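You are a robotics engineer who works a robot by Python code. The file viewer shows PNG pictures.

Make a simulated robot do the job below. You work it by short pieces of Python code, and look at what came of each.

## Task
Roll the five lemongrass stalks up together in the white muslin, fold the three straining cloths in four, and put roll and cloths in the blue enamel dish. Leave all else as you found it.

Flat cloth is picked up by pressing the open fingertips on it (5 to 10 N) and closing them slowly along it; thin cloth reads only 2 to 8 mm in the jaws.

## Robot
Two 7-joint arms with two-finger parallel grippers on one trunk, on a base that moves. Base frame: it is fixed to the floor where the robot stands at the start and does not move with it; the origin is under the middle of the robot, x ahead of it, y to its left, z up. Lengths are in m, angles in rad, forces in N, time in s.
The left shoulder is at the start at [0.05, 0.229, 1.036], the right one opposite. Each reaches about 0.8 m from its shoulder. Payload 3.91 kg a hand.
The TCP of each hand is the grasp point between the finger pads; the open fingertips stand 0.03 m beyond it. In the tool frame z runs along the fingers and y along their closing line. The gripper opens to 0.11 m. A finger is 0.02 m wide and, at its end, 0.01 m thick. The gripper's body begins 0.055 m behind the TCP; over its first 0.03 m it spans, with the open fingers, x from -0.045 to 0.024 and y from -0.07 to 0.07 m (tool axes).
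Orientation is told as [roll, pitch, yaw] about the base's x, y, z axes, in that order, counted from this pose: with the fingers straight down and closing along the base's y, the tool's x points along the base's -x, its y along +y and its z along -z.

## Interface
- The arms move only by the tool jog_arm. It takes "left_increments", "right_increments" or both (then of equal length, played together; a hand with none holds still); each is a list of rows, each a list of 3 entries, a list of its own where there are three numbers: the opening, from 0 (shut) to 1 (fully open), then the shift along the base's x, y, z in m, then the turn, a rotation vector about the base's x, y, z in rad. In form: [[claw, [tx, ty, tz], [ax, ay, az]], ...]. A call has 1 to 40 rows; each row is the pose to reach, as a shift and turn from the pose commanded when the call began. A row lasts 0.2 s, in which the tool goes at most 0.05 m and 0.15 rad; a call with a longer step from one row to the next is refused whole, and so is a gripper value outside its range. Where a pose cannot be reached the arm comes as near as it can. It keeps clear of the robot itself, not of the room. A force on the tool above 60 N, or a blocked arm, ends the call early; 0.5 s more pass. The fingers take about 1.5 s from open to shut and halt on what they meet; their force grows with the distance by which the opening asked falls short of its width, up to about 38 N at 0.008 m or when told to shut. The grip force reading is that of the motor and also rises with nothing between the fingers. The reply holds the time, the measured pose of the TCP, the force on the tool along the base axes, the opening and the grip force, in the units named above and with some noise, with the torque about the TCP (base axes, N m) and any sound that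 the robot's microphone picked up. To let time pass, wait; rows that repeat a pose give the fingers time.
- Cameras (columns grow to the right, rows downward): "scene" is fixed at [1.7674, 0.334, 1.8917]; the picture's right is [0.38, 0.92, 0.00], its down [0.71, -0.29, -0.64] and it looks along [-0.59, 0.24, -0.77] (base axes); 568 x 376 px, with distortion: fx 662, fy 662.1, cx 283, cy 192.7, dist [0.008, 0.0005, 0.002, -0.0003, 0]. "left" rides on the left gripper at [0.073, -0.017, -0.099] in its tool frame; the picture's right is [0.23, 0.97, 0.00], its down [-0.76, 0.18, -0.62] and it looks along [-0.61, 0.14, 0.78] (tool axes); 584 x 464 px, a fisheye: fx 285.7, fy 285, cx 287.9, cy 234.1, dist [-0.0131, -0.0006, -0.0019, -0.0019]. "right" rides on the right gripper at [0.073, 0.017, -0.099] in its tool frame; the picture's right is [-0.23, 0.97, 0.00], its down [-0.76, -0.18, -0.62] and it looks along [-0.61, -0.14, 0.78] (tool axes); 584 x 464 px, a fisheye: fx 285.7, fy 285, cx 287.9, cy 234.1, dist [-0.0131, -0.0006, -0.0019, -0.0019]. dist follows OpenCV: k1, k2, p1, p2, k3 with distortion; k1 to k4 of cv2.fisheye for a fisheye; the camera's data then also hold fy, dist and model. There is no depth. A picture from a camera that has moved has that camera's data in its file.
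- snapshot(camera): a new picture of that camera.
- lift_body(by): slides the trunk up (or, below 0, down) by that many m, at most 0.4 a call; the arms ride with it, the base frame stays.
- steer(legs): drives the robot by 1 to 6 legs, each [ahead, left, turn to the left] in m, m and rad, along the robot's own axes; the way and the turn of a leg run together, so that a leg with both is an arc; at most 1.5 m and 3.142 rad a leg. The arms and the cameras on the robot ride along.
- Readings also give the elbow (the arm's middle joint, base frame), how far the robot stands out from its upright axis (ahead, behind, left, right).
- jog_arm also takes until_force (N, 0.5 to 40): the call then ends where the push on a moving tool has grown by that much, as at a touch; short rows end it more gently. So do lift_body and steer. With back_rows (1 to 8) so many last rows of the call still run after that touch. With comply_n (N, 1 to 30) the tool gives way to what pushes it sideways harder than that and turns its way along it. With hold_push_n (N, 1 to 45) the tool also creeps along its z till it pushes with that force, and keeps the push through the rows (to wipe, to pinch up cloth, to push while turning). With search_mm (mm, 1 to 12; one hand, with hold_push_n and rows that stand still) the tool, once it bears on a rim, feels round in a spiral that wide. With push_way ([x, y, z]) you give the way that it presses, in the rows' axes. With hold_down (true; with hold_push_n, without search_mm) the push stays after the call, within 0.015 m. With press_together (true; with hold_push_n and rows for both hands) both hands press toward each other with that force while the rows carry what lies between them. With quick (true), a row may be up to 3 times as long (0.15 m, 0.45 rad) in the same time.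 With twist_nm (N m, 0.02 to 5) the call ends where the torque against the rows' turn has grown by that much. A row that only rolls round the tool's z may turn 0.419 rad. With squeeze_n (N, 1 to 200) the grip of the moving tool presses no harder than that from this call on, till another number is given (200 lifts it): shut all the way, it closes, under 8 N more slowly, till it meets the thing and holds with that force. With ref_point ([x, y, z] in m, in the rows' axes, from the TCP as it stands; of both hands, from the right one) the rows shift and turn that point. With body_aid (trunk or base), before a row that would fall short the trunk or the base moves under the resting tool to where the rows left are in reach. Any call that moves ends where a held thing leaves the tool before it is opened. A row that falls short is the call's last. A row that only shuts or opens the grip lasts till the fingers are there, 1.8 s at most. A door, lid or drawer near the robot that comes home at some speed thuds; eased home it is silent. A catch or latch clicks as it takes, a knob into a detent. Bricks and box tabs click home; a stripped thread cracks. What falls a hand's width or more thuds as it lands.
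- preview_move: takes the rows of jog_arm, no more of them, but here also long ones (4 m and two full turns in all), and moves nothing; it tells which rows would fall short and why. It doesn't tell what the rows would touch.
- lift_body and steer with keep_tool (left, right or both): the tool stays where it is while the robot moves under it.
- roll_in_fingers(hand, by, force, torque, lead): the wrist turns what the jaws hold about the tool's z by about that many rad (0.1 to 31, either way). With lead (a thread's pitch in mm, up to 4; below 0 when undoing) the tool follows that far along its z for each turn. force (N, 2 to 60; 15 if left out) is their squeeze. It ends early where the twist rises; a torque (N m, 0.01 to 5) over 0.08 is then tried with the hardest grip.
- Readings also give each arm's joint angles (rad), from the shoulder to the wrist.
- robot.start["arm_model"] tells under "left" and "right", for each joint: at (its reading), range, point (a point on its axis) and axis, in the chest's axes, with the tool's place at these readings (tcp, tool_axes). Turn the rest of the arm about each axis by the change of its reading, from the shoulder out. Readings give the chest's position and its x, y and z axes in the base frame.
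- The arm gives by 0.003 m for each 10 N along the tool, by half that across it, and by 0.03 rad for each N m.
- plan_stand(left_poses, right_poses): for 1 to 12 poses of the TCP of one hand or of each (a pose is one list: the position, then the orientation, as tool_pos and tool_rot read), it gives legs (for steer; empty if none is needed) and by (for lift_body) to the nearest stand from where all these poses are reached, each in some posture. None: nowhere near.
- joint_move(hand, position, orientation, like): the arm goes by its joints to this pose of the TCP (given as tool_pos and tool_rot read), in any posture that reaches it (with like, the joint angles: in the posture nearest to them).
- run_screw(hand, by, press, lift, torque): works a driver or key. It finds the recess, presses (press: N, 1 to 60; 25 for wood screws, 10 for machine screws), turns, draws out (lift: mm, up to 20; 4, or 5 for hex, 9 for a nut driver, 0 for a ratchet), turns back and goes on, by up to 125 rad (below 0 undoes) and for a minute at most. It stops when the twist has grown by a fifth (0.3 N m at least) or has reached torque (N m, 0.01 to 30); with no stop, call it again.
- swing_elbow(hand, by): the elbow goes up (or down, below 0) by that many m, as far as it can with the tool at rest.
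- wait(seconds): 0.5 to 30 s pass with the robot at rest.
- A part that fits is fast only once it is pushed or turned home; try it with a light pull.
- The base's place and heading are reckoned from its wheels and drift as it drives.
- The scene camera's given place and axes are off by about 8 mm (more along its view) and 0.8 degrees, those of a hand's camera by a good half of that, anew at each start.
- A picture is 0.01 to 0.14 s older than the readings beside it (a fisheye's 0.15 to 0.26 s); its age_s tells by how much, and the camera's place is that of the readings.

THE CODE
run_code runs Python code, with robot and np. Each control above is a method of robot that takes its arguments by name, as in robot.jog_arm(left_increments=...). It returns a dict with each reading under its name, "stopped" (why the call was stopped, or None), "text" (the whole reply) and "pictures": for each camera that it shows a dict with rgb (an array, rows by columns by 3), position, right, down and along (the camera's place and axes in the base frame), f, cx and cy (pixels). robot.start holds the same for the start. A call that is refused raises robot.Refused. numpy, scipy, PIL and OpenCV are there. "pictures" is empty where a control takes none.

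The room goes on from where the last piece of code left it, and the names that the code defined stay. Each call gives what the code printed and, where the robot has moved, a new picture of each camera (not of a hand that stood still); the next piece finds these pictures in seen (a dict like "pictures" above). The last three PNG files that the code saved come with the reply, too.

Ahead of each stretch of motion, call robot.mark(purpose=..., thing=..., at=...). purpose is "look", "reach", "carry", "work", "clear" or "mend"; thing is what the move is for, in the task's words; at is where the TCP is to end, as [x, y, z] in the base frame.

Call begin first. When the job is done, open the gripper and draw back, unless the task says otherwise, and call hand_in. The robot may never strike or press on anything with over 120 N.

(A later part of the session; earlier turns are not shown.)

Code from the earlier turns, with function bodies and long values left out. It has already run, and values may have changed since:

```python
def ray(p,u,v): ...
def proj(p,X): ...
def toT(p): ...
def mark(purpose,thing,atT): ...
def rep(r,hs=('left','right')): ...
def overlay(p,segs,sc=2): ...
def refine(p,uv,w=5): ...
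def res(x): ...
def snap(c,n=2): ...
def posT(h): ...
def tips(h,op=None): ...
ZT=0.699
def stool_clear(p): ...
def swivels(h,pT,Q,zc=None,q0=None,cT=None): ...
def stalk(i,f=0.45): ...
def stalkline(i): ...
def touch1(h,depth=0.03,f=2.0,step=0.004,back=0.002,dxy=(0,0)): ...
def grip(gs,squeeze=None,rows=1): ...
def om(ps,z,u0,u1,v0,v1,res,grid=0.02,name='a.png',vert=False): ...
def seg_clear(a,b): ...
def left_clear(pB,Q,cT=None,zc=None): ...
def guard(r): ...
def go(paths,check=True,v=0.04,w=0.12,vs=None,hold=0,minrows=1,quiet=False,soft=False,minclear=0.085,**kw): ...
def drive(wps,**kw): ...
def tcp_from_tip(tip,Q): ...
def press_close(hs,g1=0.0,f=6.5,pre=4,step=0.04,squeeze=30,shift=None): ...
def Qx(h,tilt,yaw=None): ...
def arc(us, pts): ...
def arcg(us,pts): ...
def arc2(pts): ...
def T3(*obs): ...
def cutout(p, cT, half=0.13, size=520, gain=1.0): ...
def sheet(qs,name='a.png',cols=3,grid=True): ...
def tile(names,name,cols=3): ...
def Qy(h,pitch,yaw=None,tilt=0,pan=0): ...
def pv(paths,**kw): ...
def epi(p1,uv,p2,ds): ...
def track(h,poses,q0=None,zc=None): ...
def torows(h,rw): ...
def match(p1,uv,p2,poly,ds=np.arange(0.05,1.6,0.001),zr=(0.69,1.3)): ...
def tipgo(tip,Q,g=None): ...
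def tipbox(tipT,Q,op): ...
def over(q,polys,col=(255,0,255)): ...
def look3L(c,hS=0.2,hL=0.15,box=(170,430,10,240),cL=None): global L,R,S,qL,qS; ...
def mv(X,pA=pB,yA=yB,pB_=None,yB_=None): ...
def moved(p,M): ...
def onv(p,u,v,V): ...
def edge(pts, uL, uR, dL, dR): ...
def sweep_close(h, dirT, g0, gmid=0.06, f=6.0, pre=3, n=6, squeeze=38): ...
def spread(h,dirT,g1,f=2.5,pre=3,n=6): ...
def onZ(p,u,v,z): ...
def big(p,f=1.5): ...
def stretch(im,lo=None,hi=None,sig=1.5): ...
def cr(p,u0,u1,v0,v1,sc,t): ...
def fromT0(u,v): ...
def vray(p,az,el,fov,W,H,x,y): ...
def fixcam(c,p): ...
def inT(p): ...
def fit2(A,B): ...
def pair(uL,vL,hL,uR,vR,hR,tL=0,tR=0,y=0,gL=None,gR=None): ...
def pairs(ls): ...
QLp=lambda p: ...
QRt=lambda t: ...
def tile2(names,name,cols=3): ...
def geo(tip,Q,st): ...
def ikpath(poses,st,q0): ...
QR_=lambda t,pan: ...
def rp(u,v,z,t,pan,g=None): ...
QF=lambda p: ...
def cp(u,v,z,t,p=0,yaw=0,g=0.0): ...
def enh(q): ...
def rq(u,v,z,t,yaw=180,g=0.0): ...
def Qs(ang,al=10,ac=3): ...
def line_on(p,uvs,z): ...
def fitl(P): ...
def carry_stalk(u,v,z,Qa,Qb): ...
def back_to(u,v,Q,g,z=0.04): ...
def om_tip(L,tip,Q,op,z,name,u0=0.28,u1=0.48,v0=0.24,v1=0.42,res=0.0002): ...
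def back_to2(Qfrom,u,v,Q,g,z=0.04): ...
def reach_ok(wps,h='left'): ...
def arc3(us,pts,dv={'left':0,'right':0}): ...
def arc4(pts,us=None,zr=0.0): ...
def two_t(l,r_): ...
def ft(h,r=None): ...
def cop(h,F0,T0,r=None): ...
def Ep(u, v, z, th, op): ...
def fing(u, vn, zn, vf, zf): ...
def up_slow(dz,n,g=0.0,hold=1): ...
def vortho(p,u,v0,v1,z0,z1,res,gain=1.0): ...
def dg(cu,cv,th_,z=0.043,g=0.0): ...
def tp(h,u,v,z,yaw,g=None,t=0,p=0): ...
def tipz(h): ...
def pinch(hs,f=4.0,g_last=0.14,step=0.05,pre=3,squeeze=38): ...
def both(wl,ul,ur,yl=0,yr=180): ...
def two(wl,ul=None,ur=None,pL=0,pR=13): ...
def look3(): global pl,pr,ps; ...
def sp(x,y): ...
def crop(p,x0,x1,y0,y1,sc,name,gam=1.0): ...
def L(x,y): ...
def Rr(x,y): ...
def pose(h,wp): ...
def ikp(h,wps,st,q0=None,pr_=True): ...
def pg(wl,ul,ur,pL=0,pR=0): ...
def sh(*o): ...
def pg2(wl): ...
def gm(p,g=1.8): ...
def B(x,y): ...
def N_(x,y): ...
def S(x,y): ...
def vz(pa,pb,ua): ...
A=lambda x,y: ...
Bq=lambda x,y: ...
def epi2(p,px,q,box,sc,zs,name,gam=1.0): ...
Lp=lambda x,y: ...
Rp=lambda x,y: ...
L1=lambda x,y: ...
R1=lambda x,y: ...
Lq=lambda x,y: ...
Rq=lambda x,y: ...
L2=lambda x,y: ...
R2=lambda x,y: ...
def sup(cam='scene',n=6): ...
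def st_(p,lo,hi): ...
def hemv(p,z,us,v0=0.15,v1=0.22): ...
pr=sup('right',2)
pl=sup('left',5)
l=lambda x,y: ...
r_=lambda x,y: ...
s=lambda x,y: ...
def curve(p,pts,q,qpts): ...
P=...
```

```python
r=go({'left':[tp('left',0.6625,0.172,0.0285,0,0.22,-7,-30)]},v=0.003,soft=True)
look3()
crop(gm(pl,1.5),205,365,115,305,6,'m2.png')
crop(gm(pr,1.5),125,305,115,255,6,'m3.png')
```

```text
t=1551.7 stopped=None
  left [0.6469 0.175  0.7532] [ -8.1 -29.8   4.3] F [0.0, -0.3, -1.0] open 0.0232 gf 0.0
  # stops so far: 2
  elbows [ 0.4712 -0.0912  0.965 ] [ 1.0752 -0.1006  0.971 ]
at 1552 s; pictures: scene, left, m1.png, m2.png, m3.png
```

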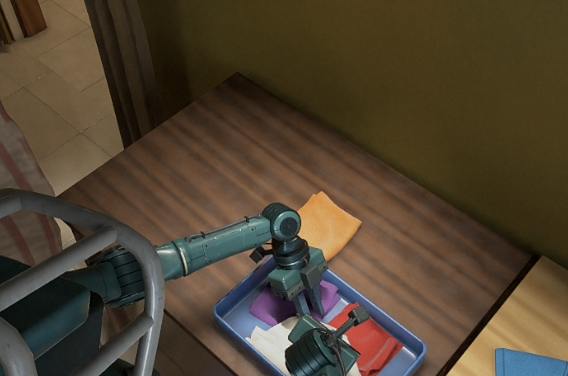

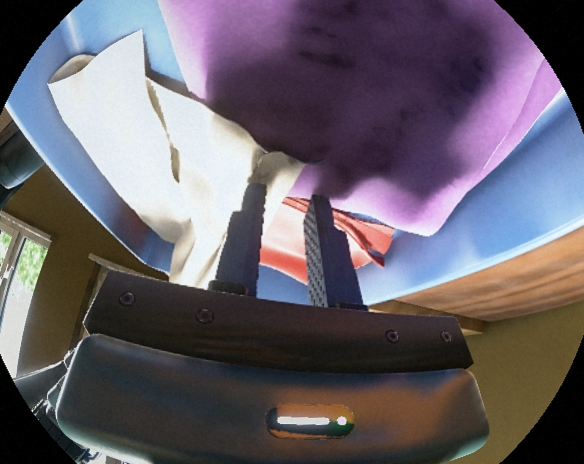

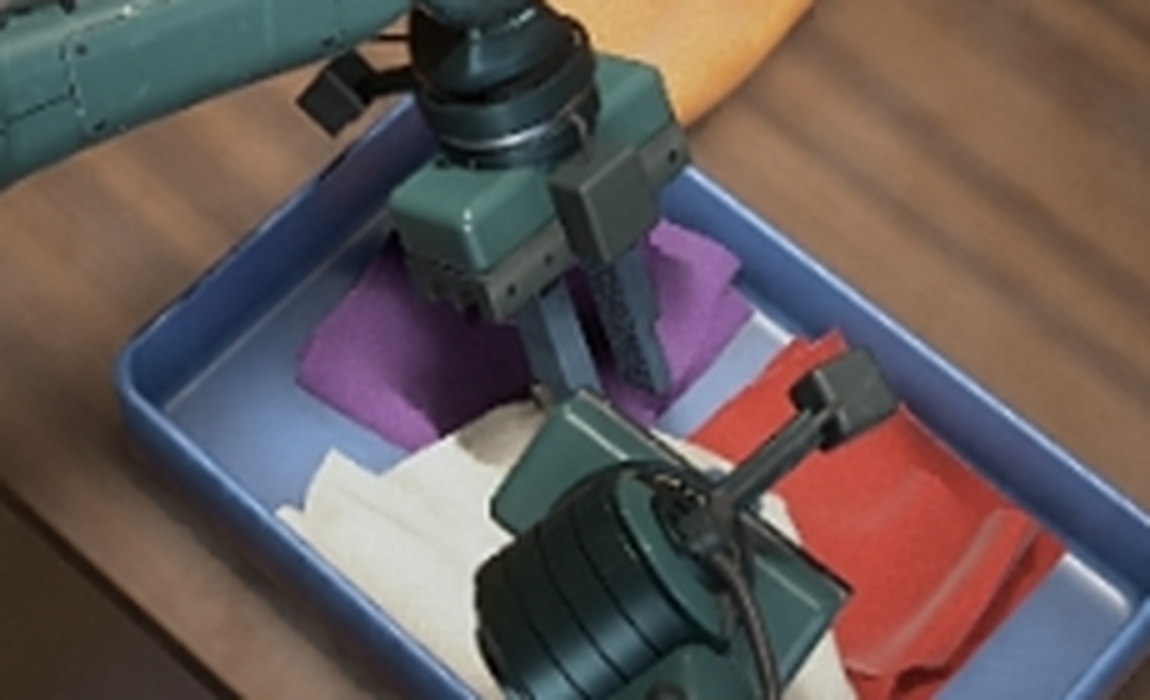

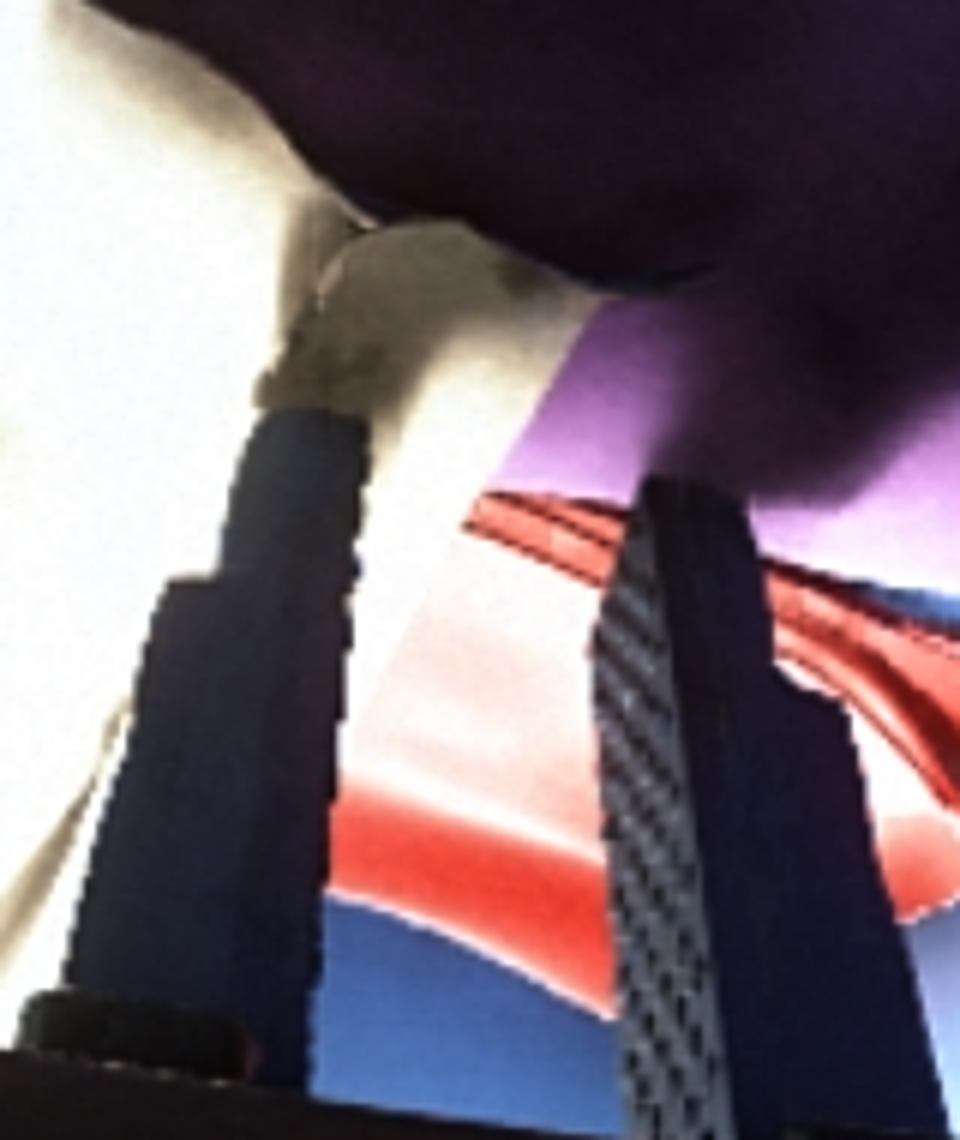

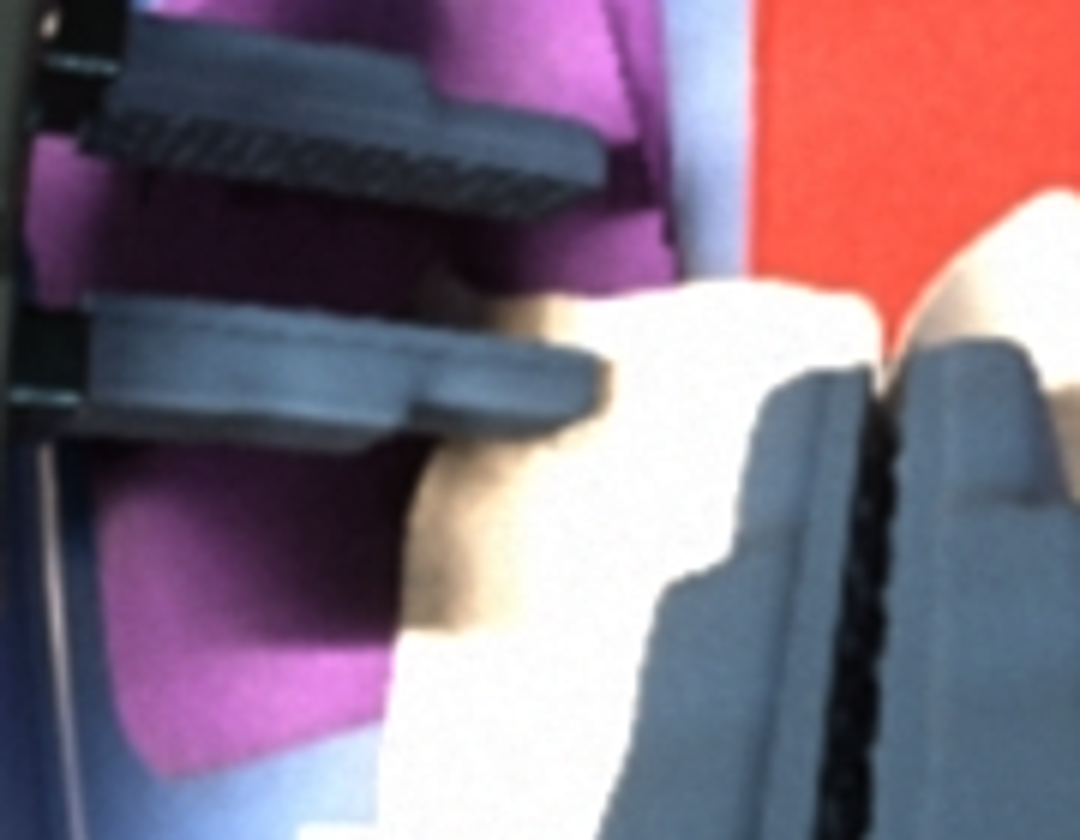

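```python
mark('work','white muslin',[0.755,0.045,ZT+0.108])
P={'left':[tp('left',0.648,0.178,0.055,0,0.2,-5,-28),tp('left',0.63,0.18,0.075,0,0.15,-3,-22),tp('left',0.625,0.175,0.085,0,0.15,0,-18),tp('left',0.625,0.165,0.09,0,0.15,0,-15)],
   'right':[tp('right',0.745,0.135,0.101,270,0,35,12),tp('right',0.746,0.11,0.105,270,0,42,10),tp('right',0.747,0.085,0.102,270,0,48,8),tp('right',0.748,0.068,0.092,270,0,52,6)]}
pv(P,v=0.009)
r=go(P,v=0.009,soft=True)
look3()
```

```text
14 rows; clear 0.1941912200737781 | every row is in reach
t=1555.0 stopped=None
  left [0.6166 0.1654 0.8183] [ -0.1 -15.5   0.1] F [-0.3, 0.0, -1.0] open 0.0171 gf 0.0
  right [0.7515 0.0446 0.8094] [ -6.1  51.9 -89.9] F [1.0, 0.2, 0.6] open 0.0017 gf 38.3
  # stops so far: 2
  elbows [ 0.429 -0.1    0.971] [ 1.0748 -0.1437  0.9351]
at 1555 s; pictures: scene, right, left, m1.png, m2.png, m3.png
```

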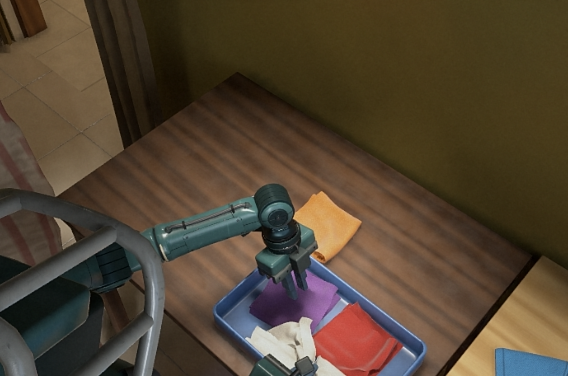

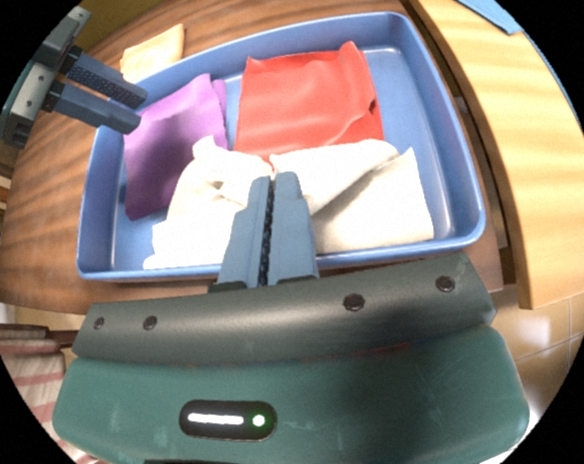

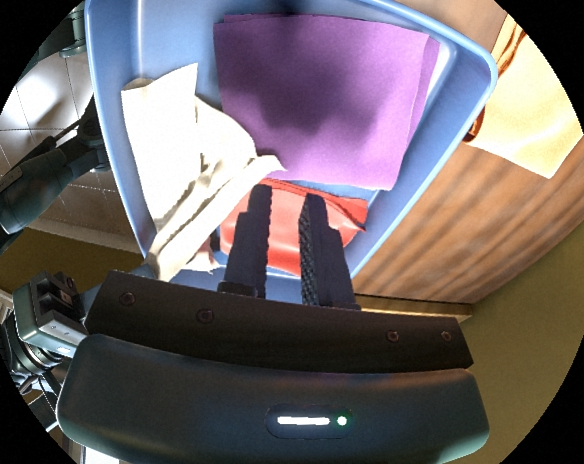

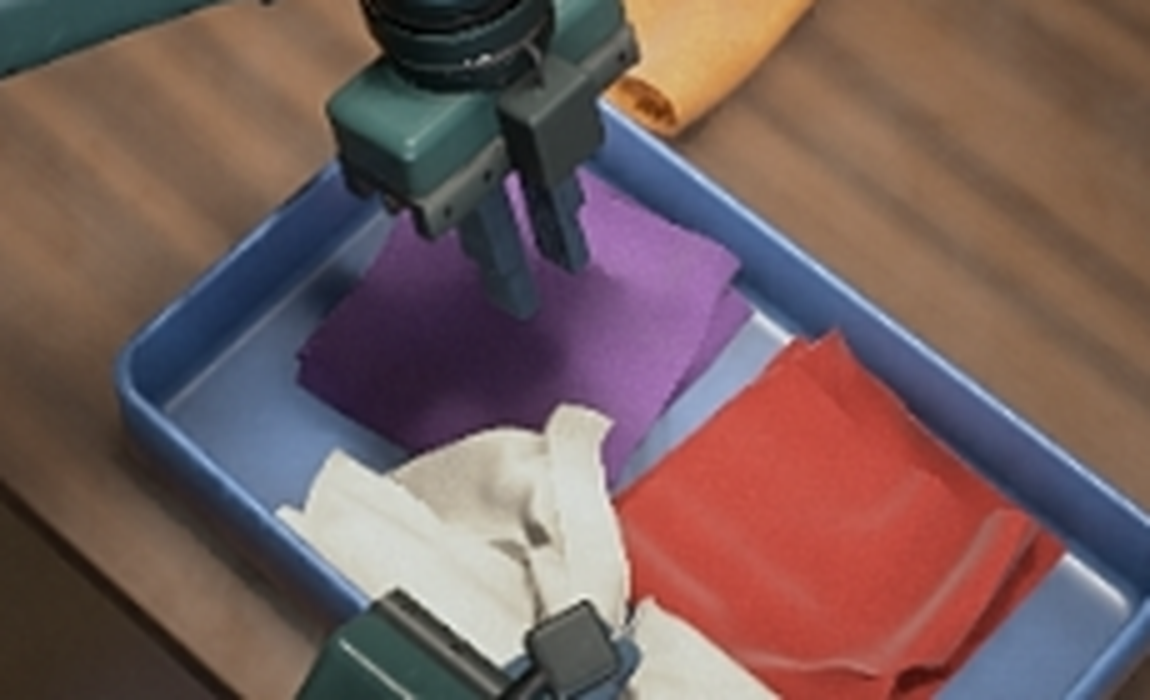

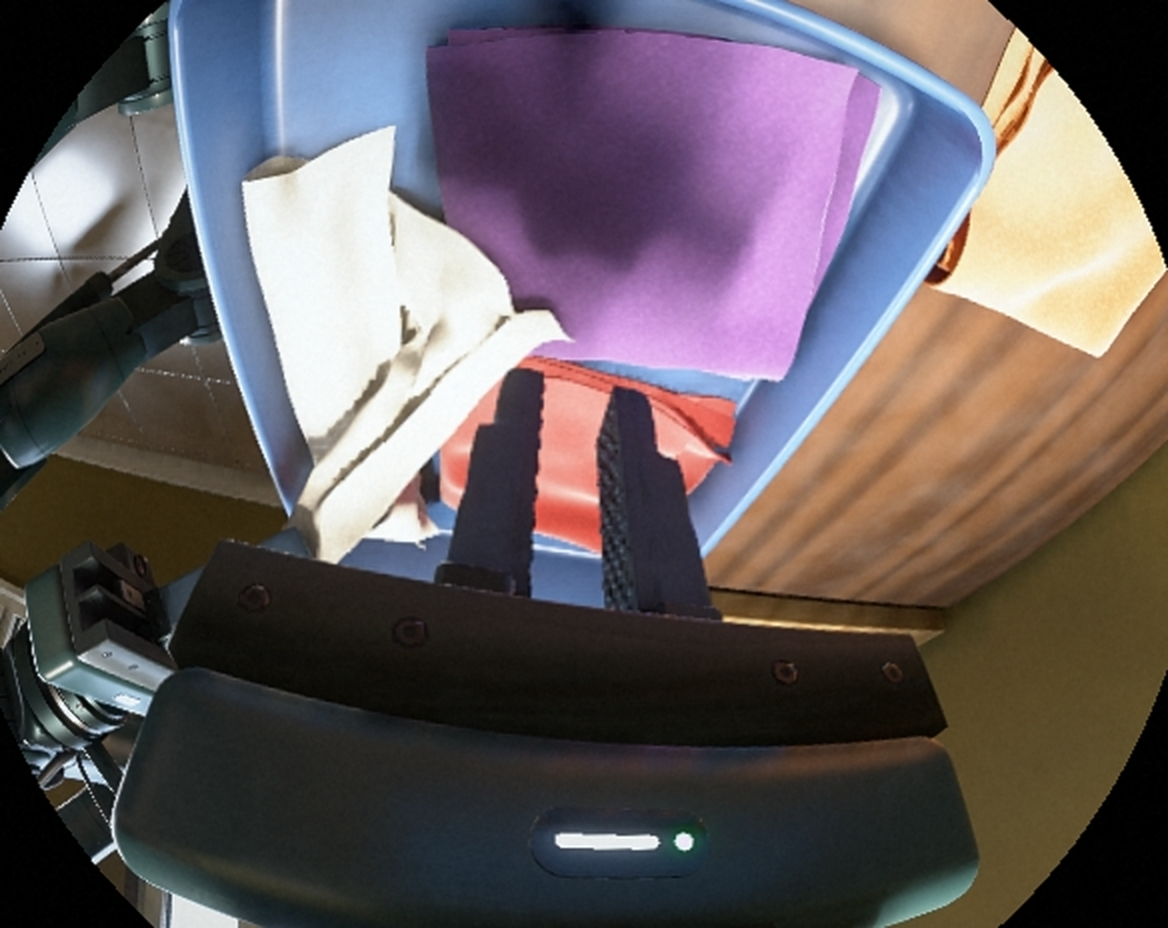

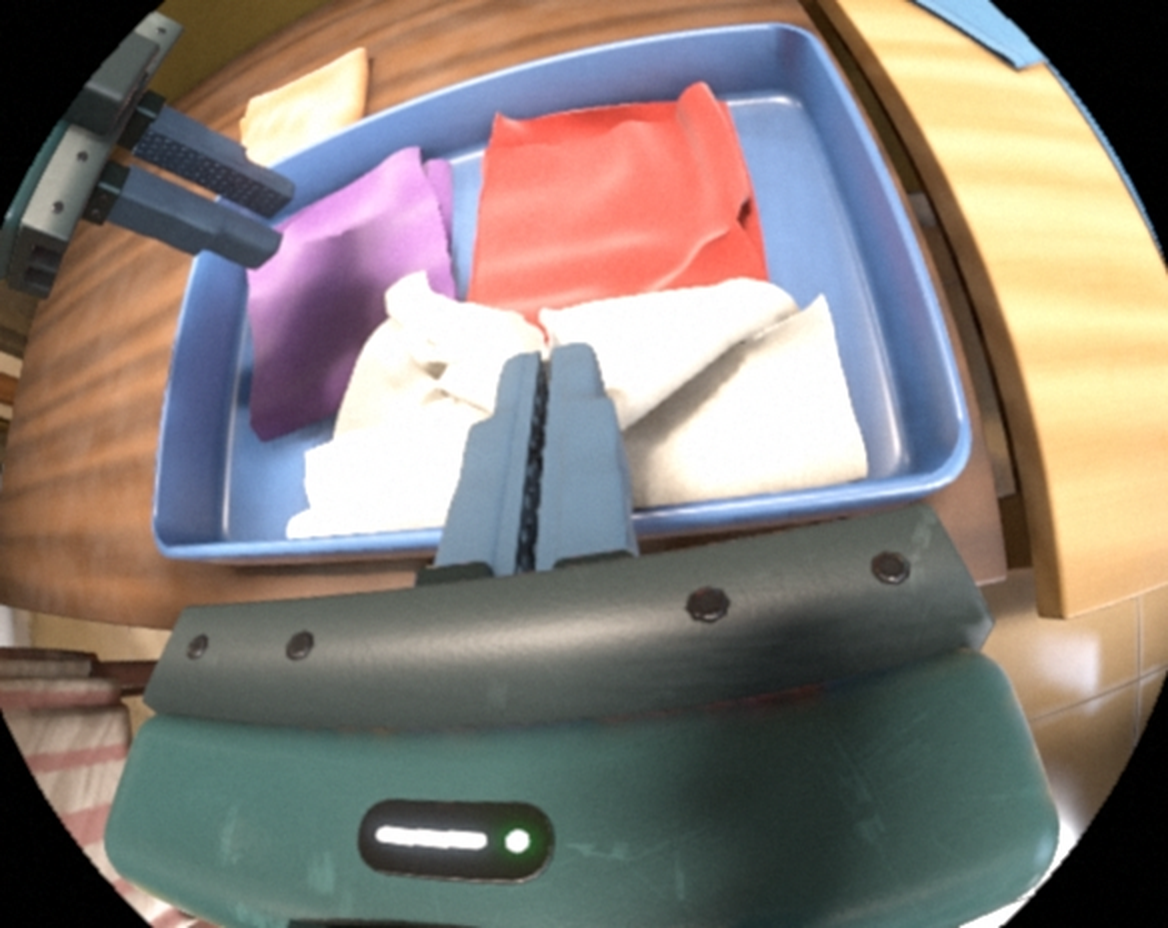

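```python
look3()
rep() if False else None
print(tipz('left'),tipz('right'))
```

```text
0.08930000000000005 0.08037284889401908
at 1555 s; pictures: m1.png, m2.png, m3.png
```

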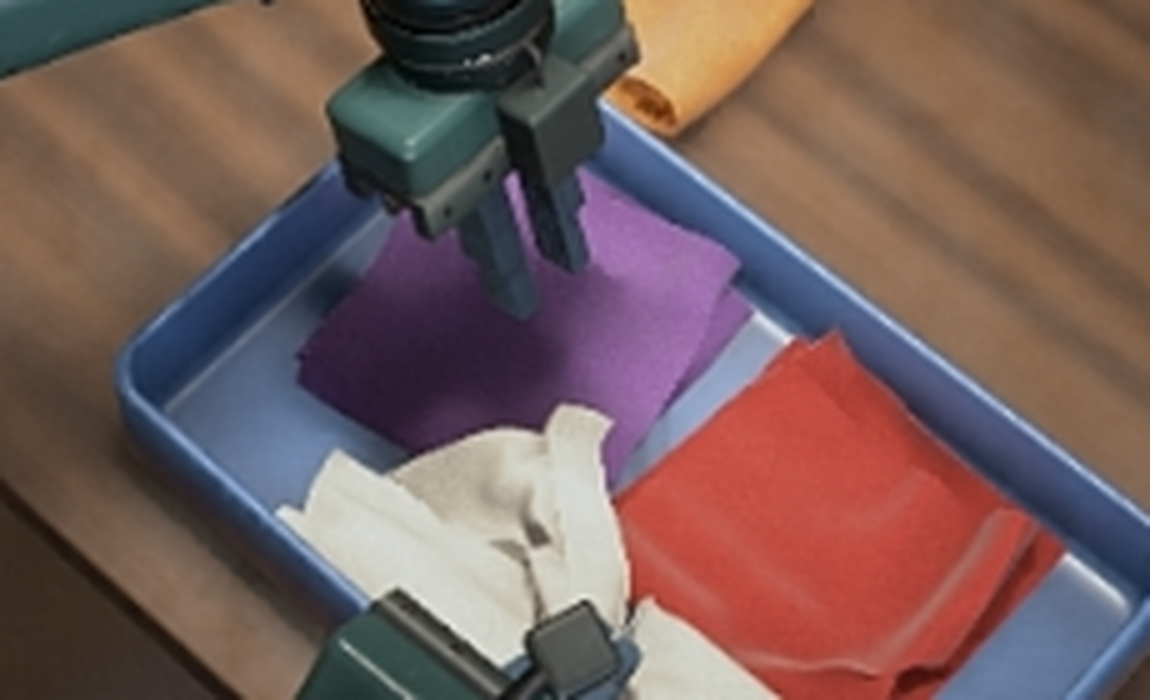

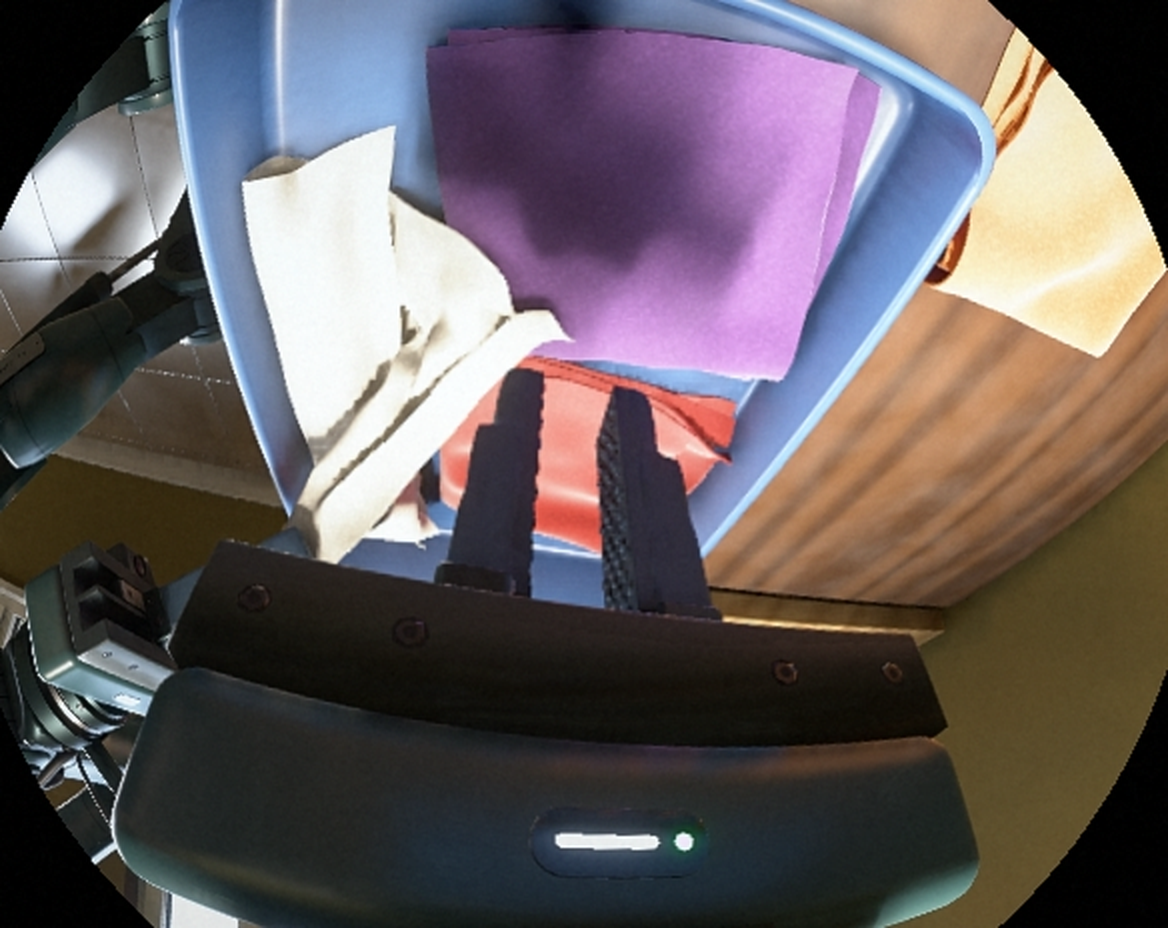

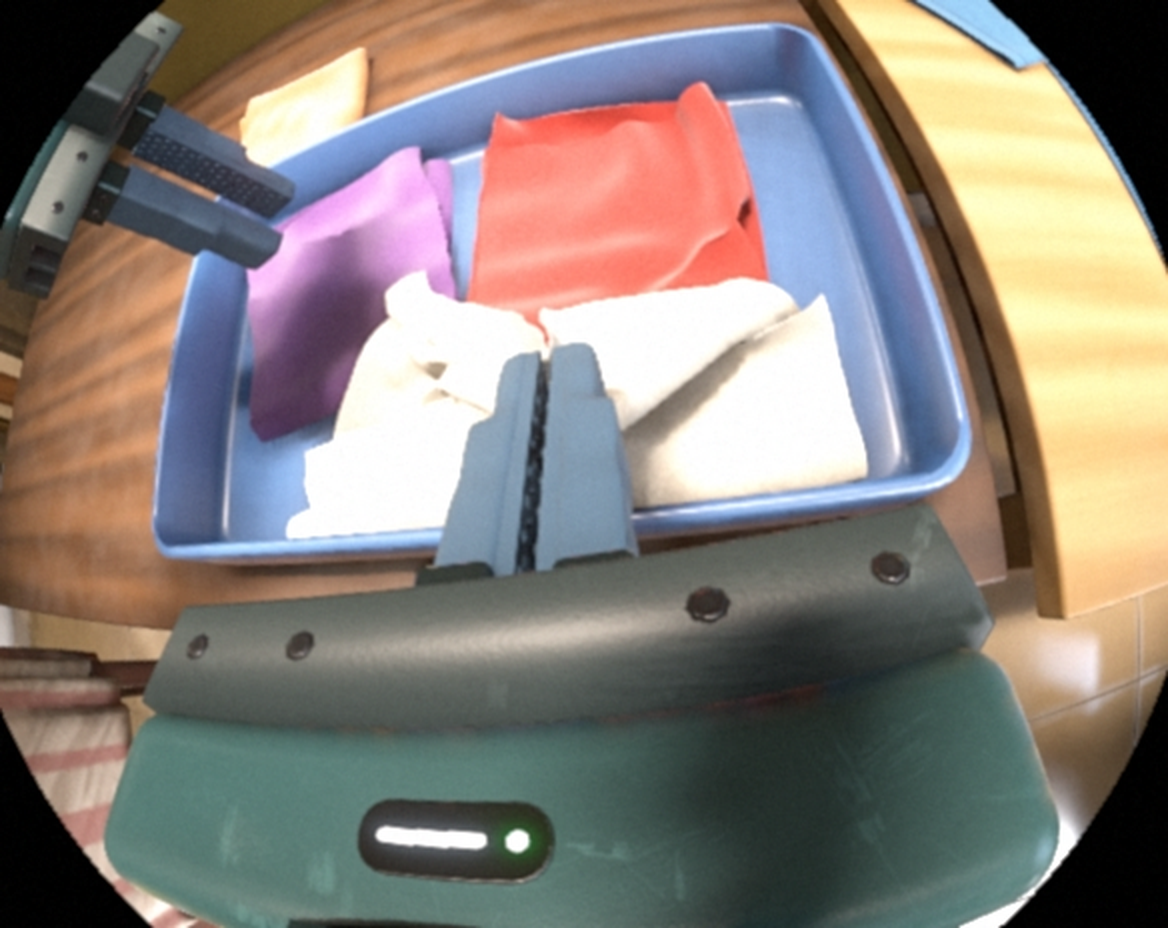

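```python
print('hem corner'); print(sh(s(612,425),l(572,338)), sh(l(572,338),r_(424,272)), sh(s(612,425),r_(424,272)))
print('crease corner'); print(sh(s(560,405),l(548,312)), sh(s(560,405),r_(385,293)))
print('inner crease'); print(sh(s(545,433),l(513,312)), sh(s(545,433),r_(390,318)))
```

```text
hem corner
(array([0.6657, 0.1715]), 0.0111, array([0.0018, 0.0018])) (array([0.6627, 0.1691]), 0.0133, array([0.0005, 0.0005])) (array([0.6638, 0.1716]), 0.0113, array([0.0028, 0.0028]))
crease corner
(array([0.6478, 0.1593]), 0.0204, array([0.0024, 0.0024])) (array([0.646 , 0.1604]), 0.0188, array([0.0027, 0.0027]))
inner crease
(array([0.6516, 0.1462]), 0.0198, array([0.0025, 0.0025])) (array([0.6495, 0.1469]), 0.0175, array([0.0034, 0.0034]))
at 1555 s; pictures: none, as the robot has not moved
```

```python
L=sup('left',6);R=sup('right',6);S=sup('scene',8)
crop(gm(L,2.5),110,310,50,300,5,'a.png')
crop(gm(R,3.5),130,450,110,280,4,'b.png')
crop(gm(S,2.0),240,350,300,376,11,'c.png')
```

```text
at 1555 s; pictures: a.png, b.png, c.png
```

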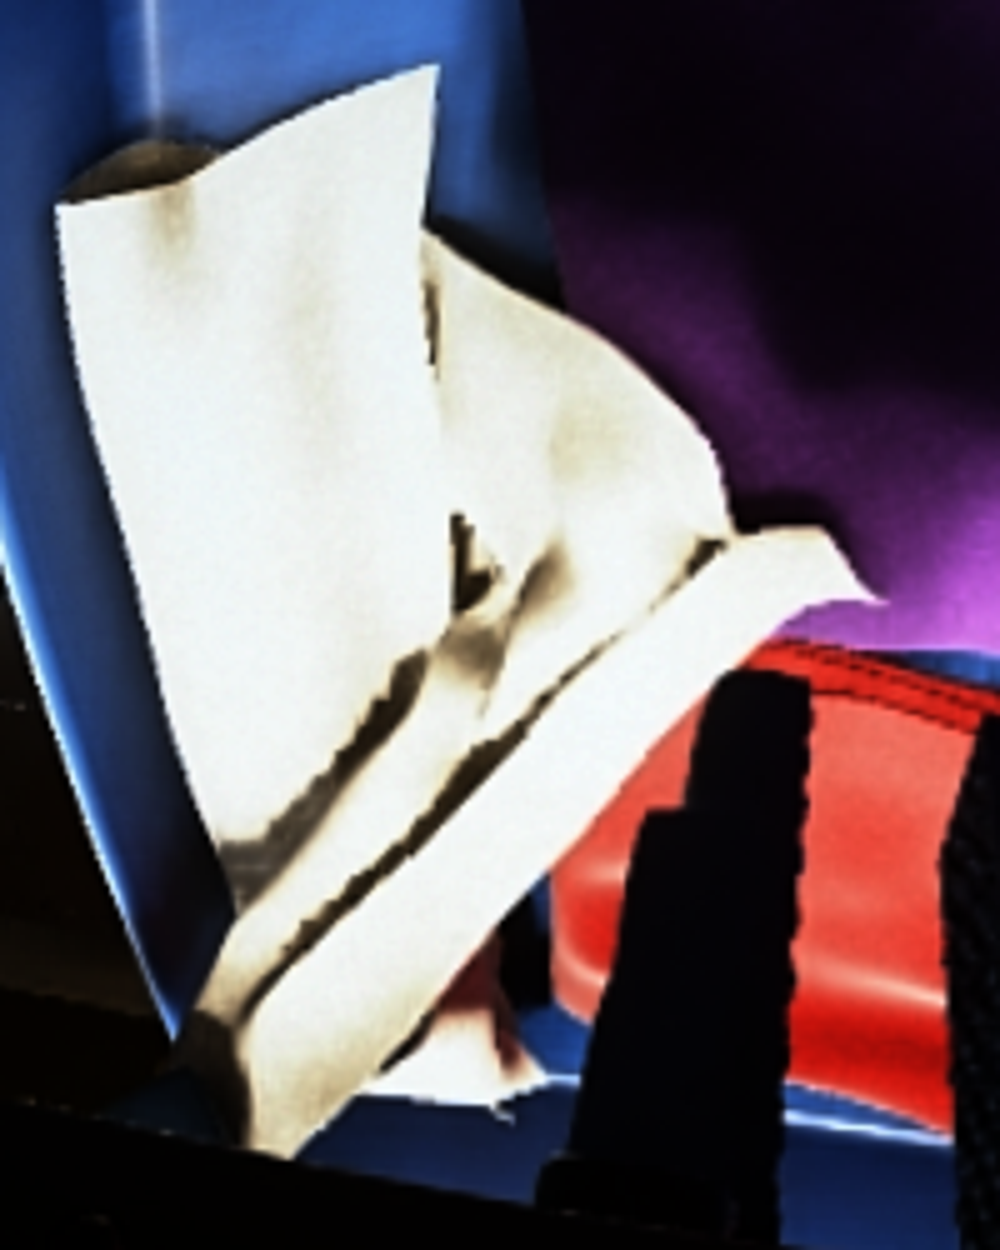

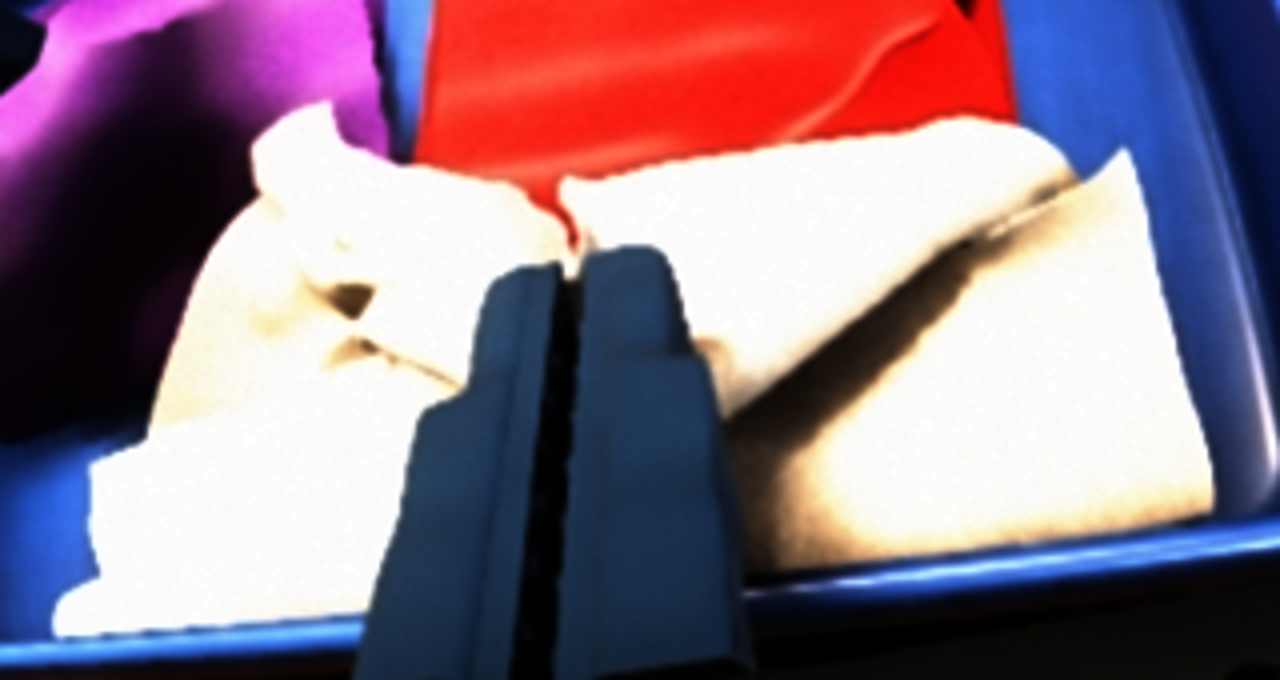

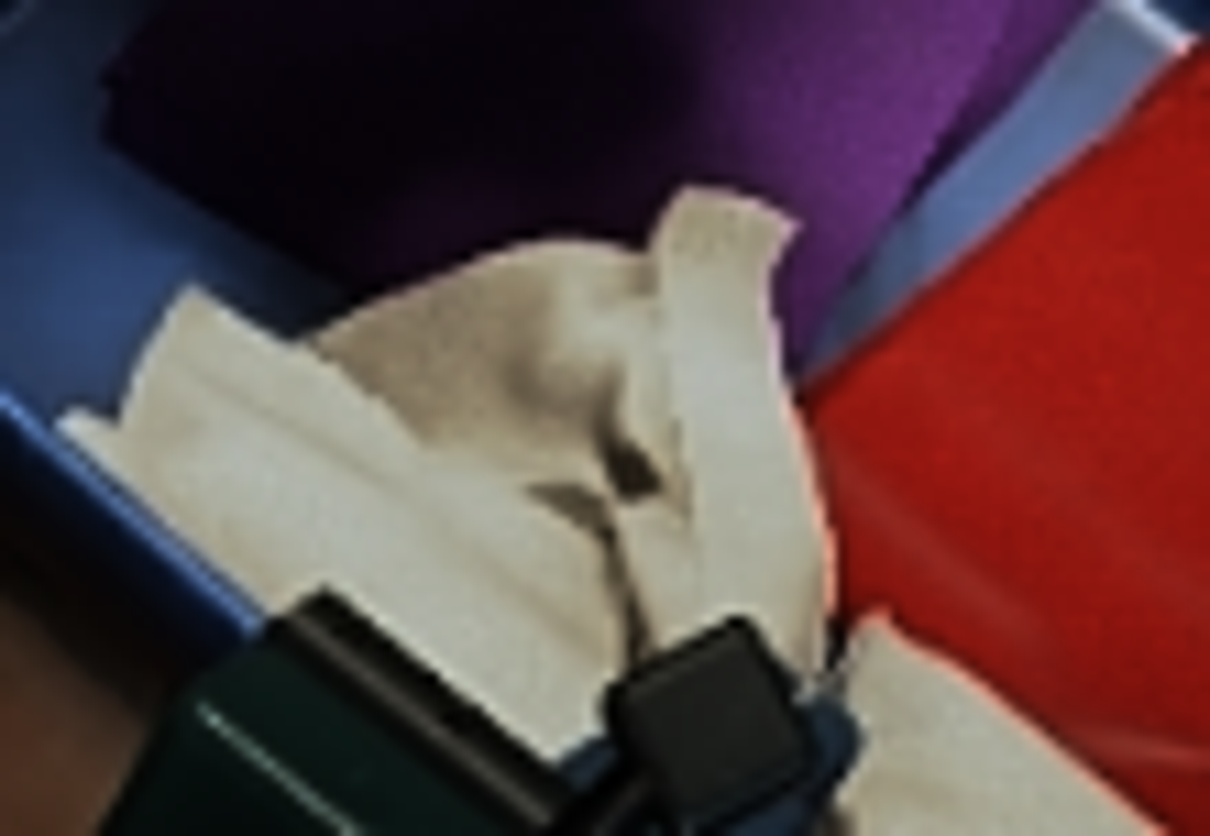

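```python
def dens(P,n=30):
    P=np.array(P,float); return np.concatenate([np.linspace(P[i],P[i+1],n,endpoint=False) for i in range(len(P)-1)]+[P[-1:]])
lc=lambda x,y:l((110+x/5)*2,(50+y/5)*2)
sc_=lambda x,y:s((240+x/11-190)*5,(300+y/11-236)*5)
def curve(PL,PS):
    D=dens(PS)
    for a in PL:
        best=min(((np.max(T3(lc(*a),sc_(*b))[1]),tuple(b)) for b in D))
        X,e=T3(lc(*a),sc_(*best[1])); print(a,np.round(best[1]),X[:2],round(X[2]-ZT,4),round(best[0],4))
print('hem');curve([(885,600),(810,605),(760,645),(700,705),(640,770),(560,860),(500,925),(440,1005),(380,1070)],[(797,230),(770,270),(775,330),(795,400),(815,460),(828,520),(833,580),(825,640),(810,690)])
print('crease');curve([(820,528),(735,535),(690,575),(620,630),(560,690),(500,745),(410,855),(330,925)],[(685,187),(650,245),(660,300),(672,400),(690,500),(700,620)])
print('side');curve([(430,230),(500,275),(570,315),(640,365),(710,445),(730,520)],[(300,345),(380,300),(470,260),(560,235),(650,245)])
```

```text
hem
(885, 600) [788. 243.] [0.6663 0.1708] 0.0104 0.0001
(810, 605) [774. 320.] [0.6736 0.1591] 0.0069 0.0
(760, 645) [787. 372.] [0.6829 0.152 ] 0.0092 0.0
(700, 705) [805. 430.] [0.6947 0.1435] 0.0148 0.0
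(640, 770) [819. 478.] [0.7054 0.135 ] 0.0232 0.0
(560, 860) [829. 528.] [0.7173 0.1235] 0.0372 0.0
(500, 925) [832. 566.] [0.7257 0.1145] 0.0477 0.0
(440, 1005) [832. 584.] [0.7325 0.1064] 0.0625 0.0
(380, 1070) [828. 614.] [0.7392 0.0974] 0.0742 0.0
crease
(820, 528) [668. 216.] [0.649  0.1572] 0.0167 0.0
(735, 535) [663. 323.] [0.6601 0.1442] 0.0085 0.0
(690, 575) [666. 353.] [0.6663 0.1382] 0.0134 0.0
(620, 630) [676. 423.] [0.678 0.128] 0.0169 0.0
(560, 690) [685. 470.] [0.6876 0.1196] 0.024 0.0
(500, 745) [692. 528.] [0.6979 0.1104] 0.0295 0.0
(410, 855) [695. 564.] [0.7088 0.0986] 0.0482 0.0
(330, 925) [700. 620.] [0.7194 0.0867] 0.0589 0.001
side
(430, 230) [300. 345.] [0.6139 0.0938] 0.0081 0.0031
(500, 275) [332. 327.] [0.6177 0.1026] 0.009 0.0001
(570, 315) [395. 293.] [0.6219 0.1143] 0.011 0.0001
(640, 365) [461. 264.] [0.6273 0.1259] 0.0132 0.0001
(710, 445) [545. 239.] [0.6365 0.1383] 0.0176 0.0
(730, 520) [602. 240.] [0.646  0.1433] 0.0227 0.0001
at 1555 s; pictures: none, as the robot has not moved
```

```python
mark('reach','white muslin, left part of the outer hem',[0.691,0.131,ZT+0.05])
go({'left':[tp('left',0.686,0.135,0.052,-49,0.30,t=-8,p=-10)]},v=0.03,w=0.12)
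look3()
```

```text
t=1557.3 stopped=None
  left [0.6818 0.1396 0.7805] [  2.  -12.4 -48.8] F [-0.1, -0.2, -0.7] open 0.0328 gf 0.1
  # stops so far: 2
  elbows [ 0.4734 -0.0781  0.9789] [ 1.0748 -0.1437  0.9351]
at 1557 s; pictures: scene, left, m1.png, m2.png, m3.png
```

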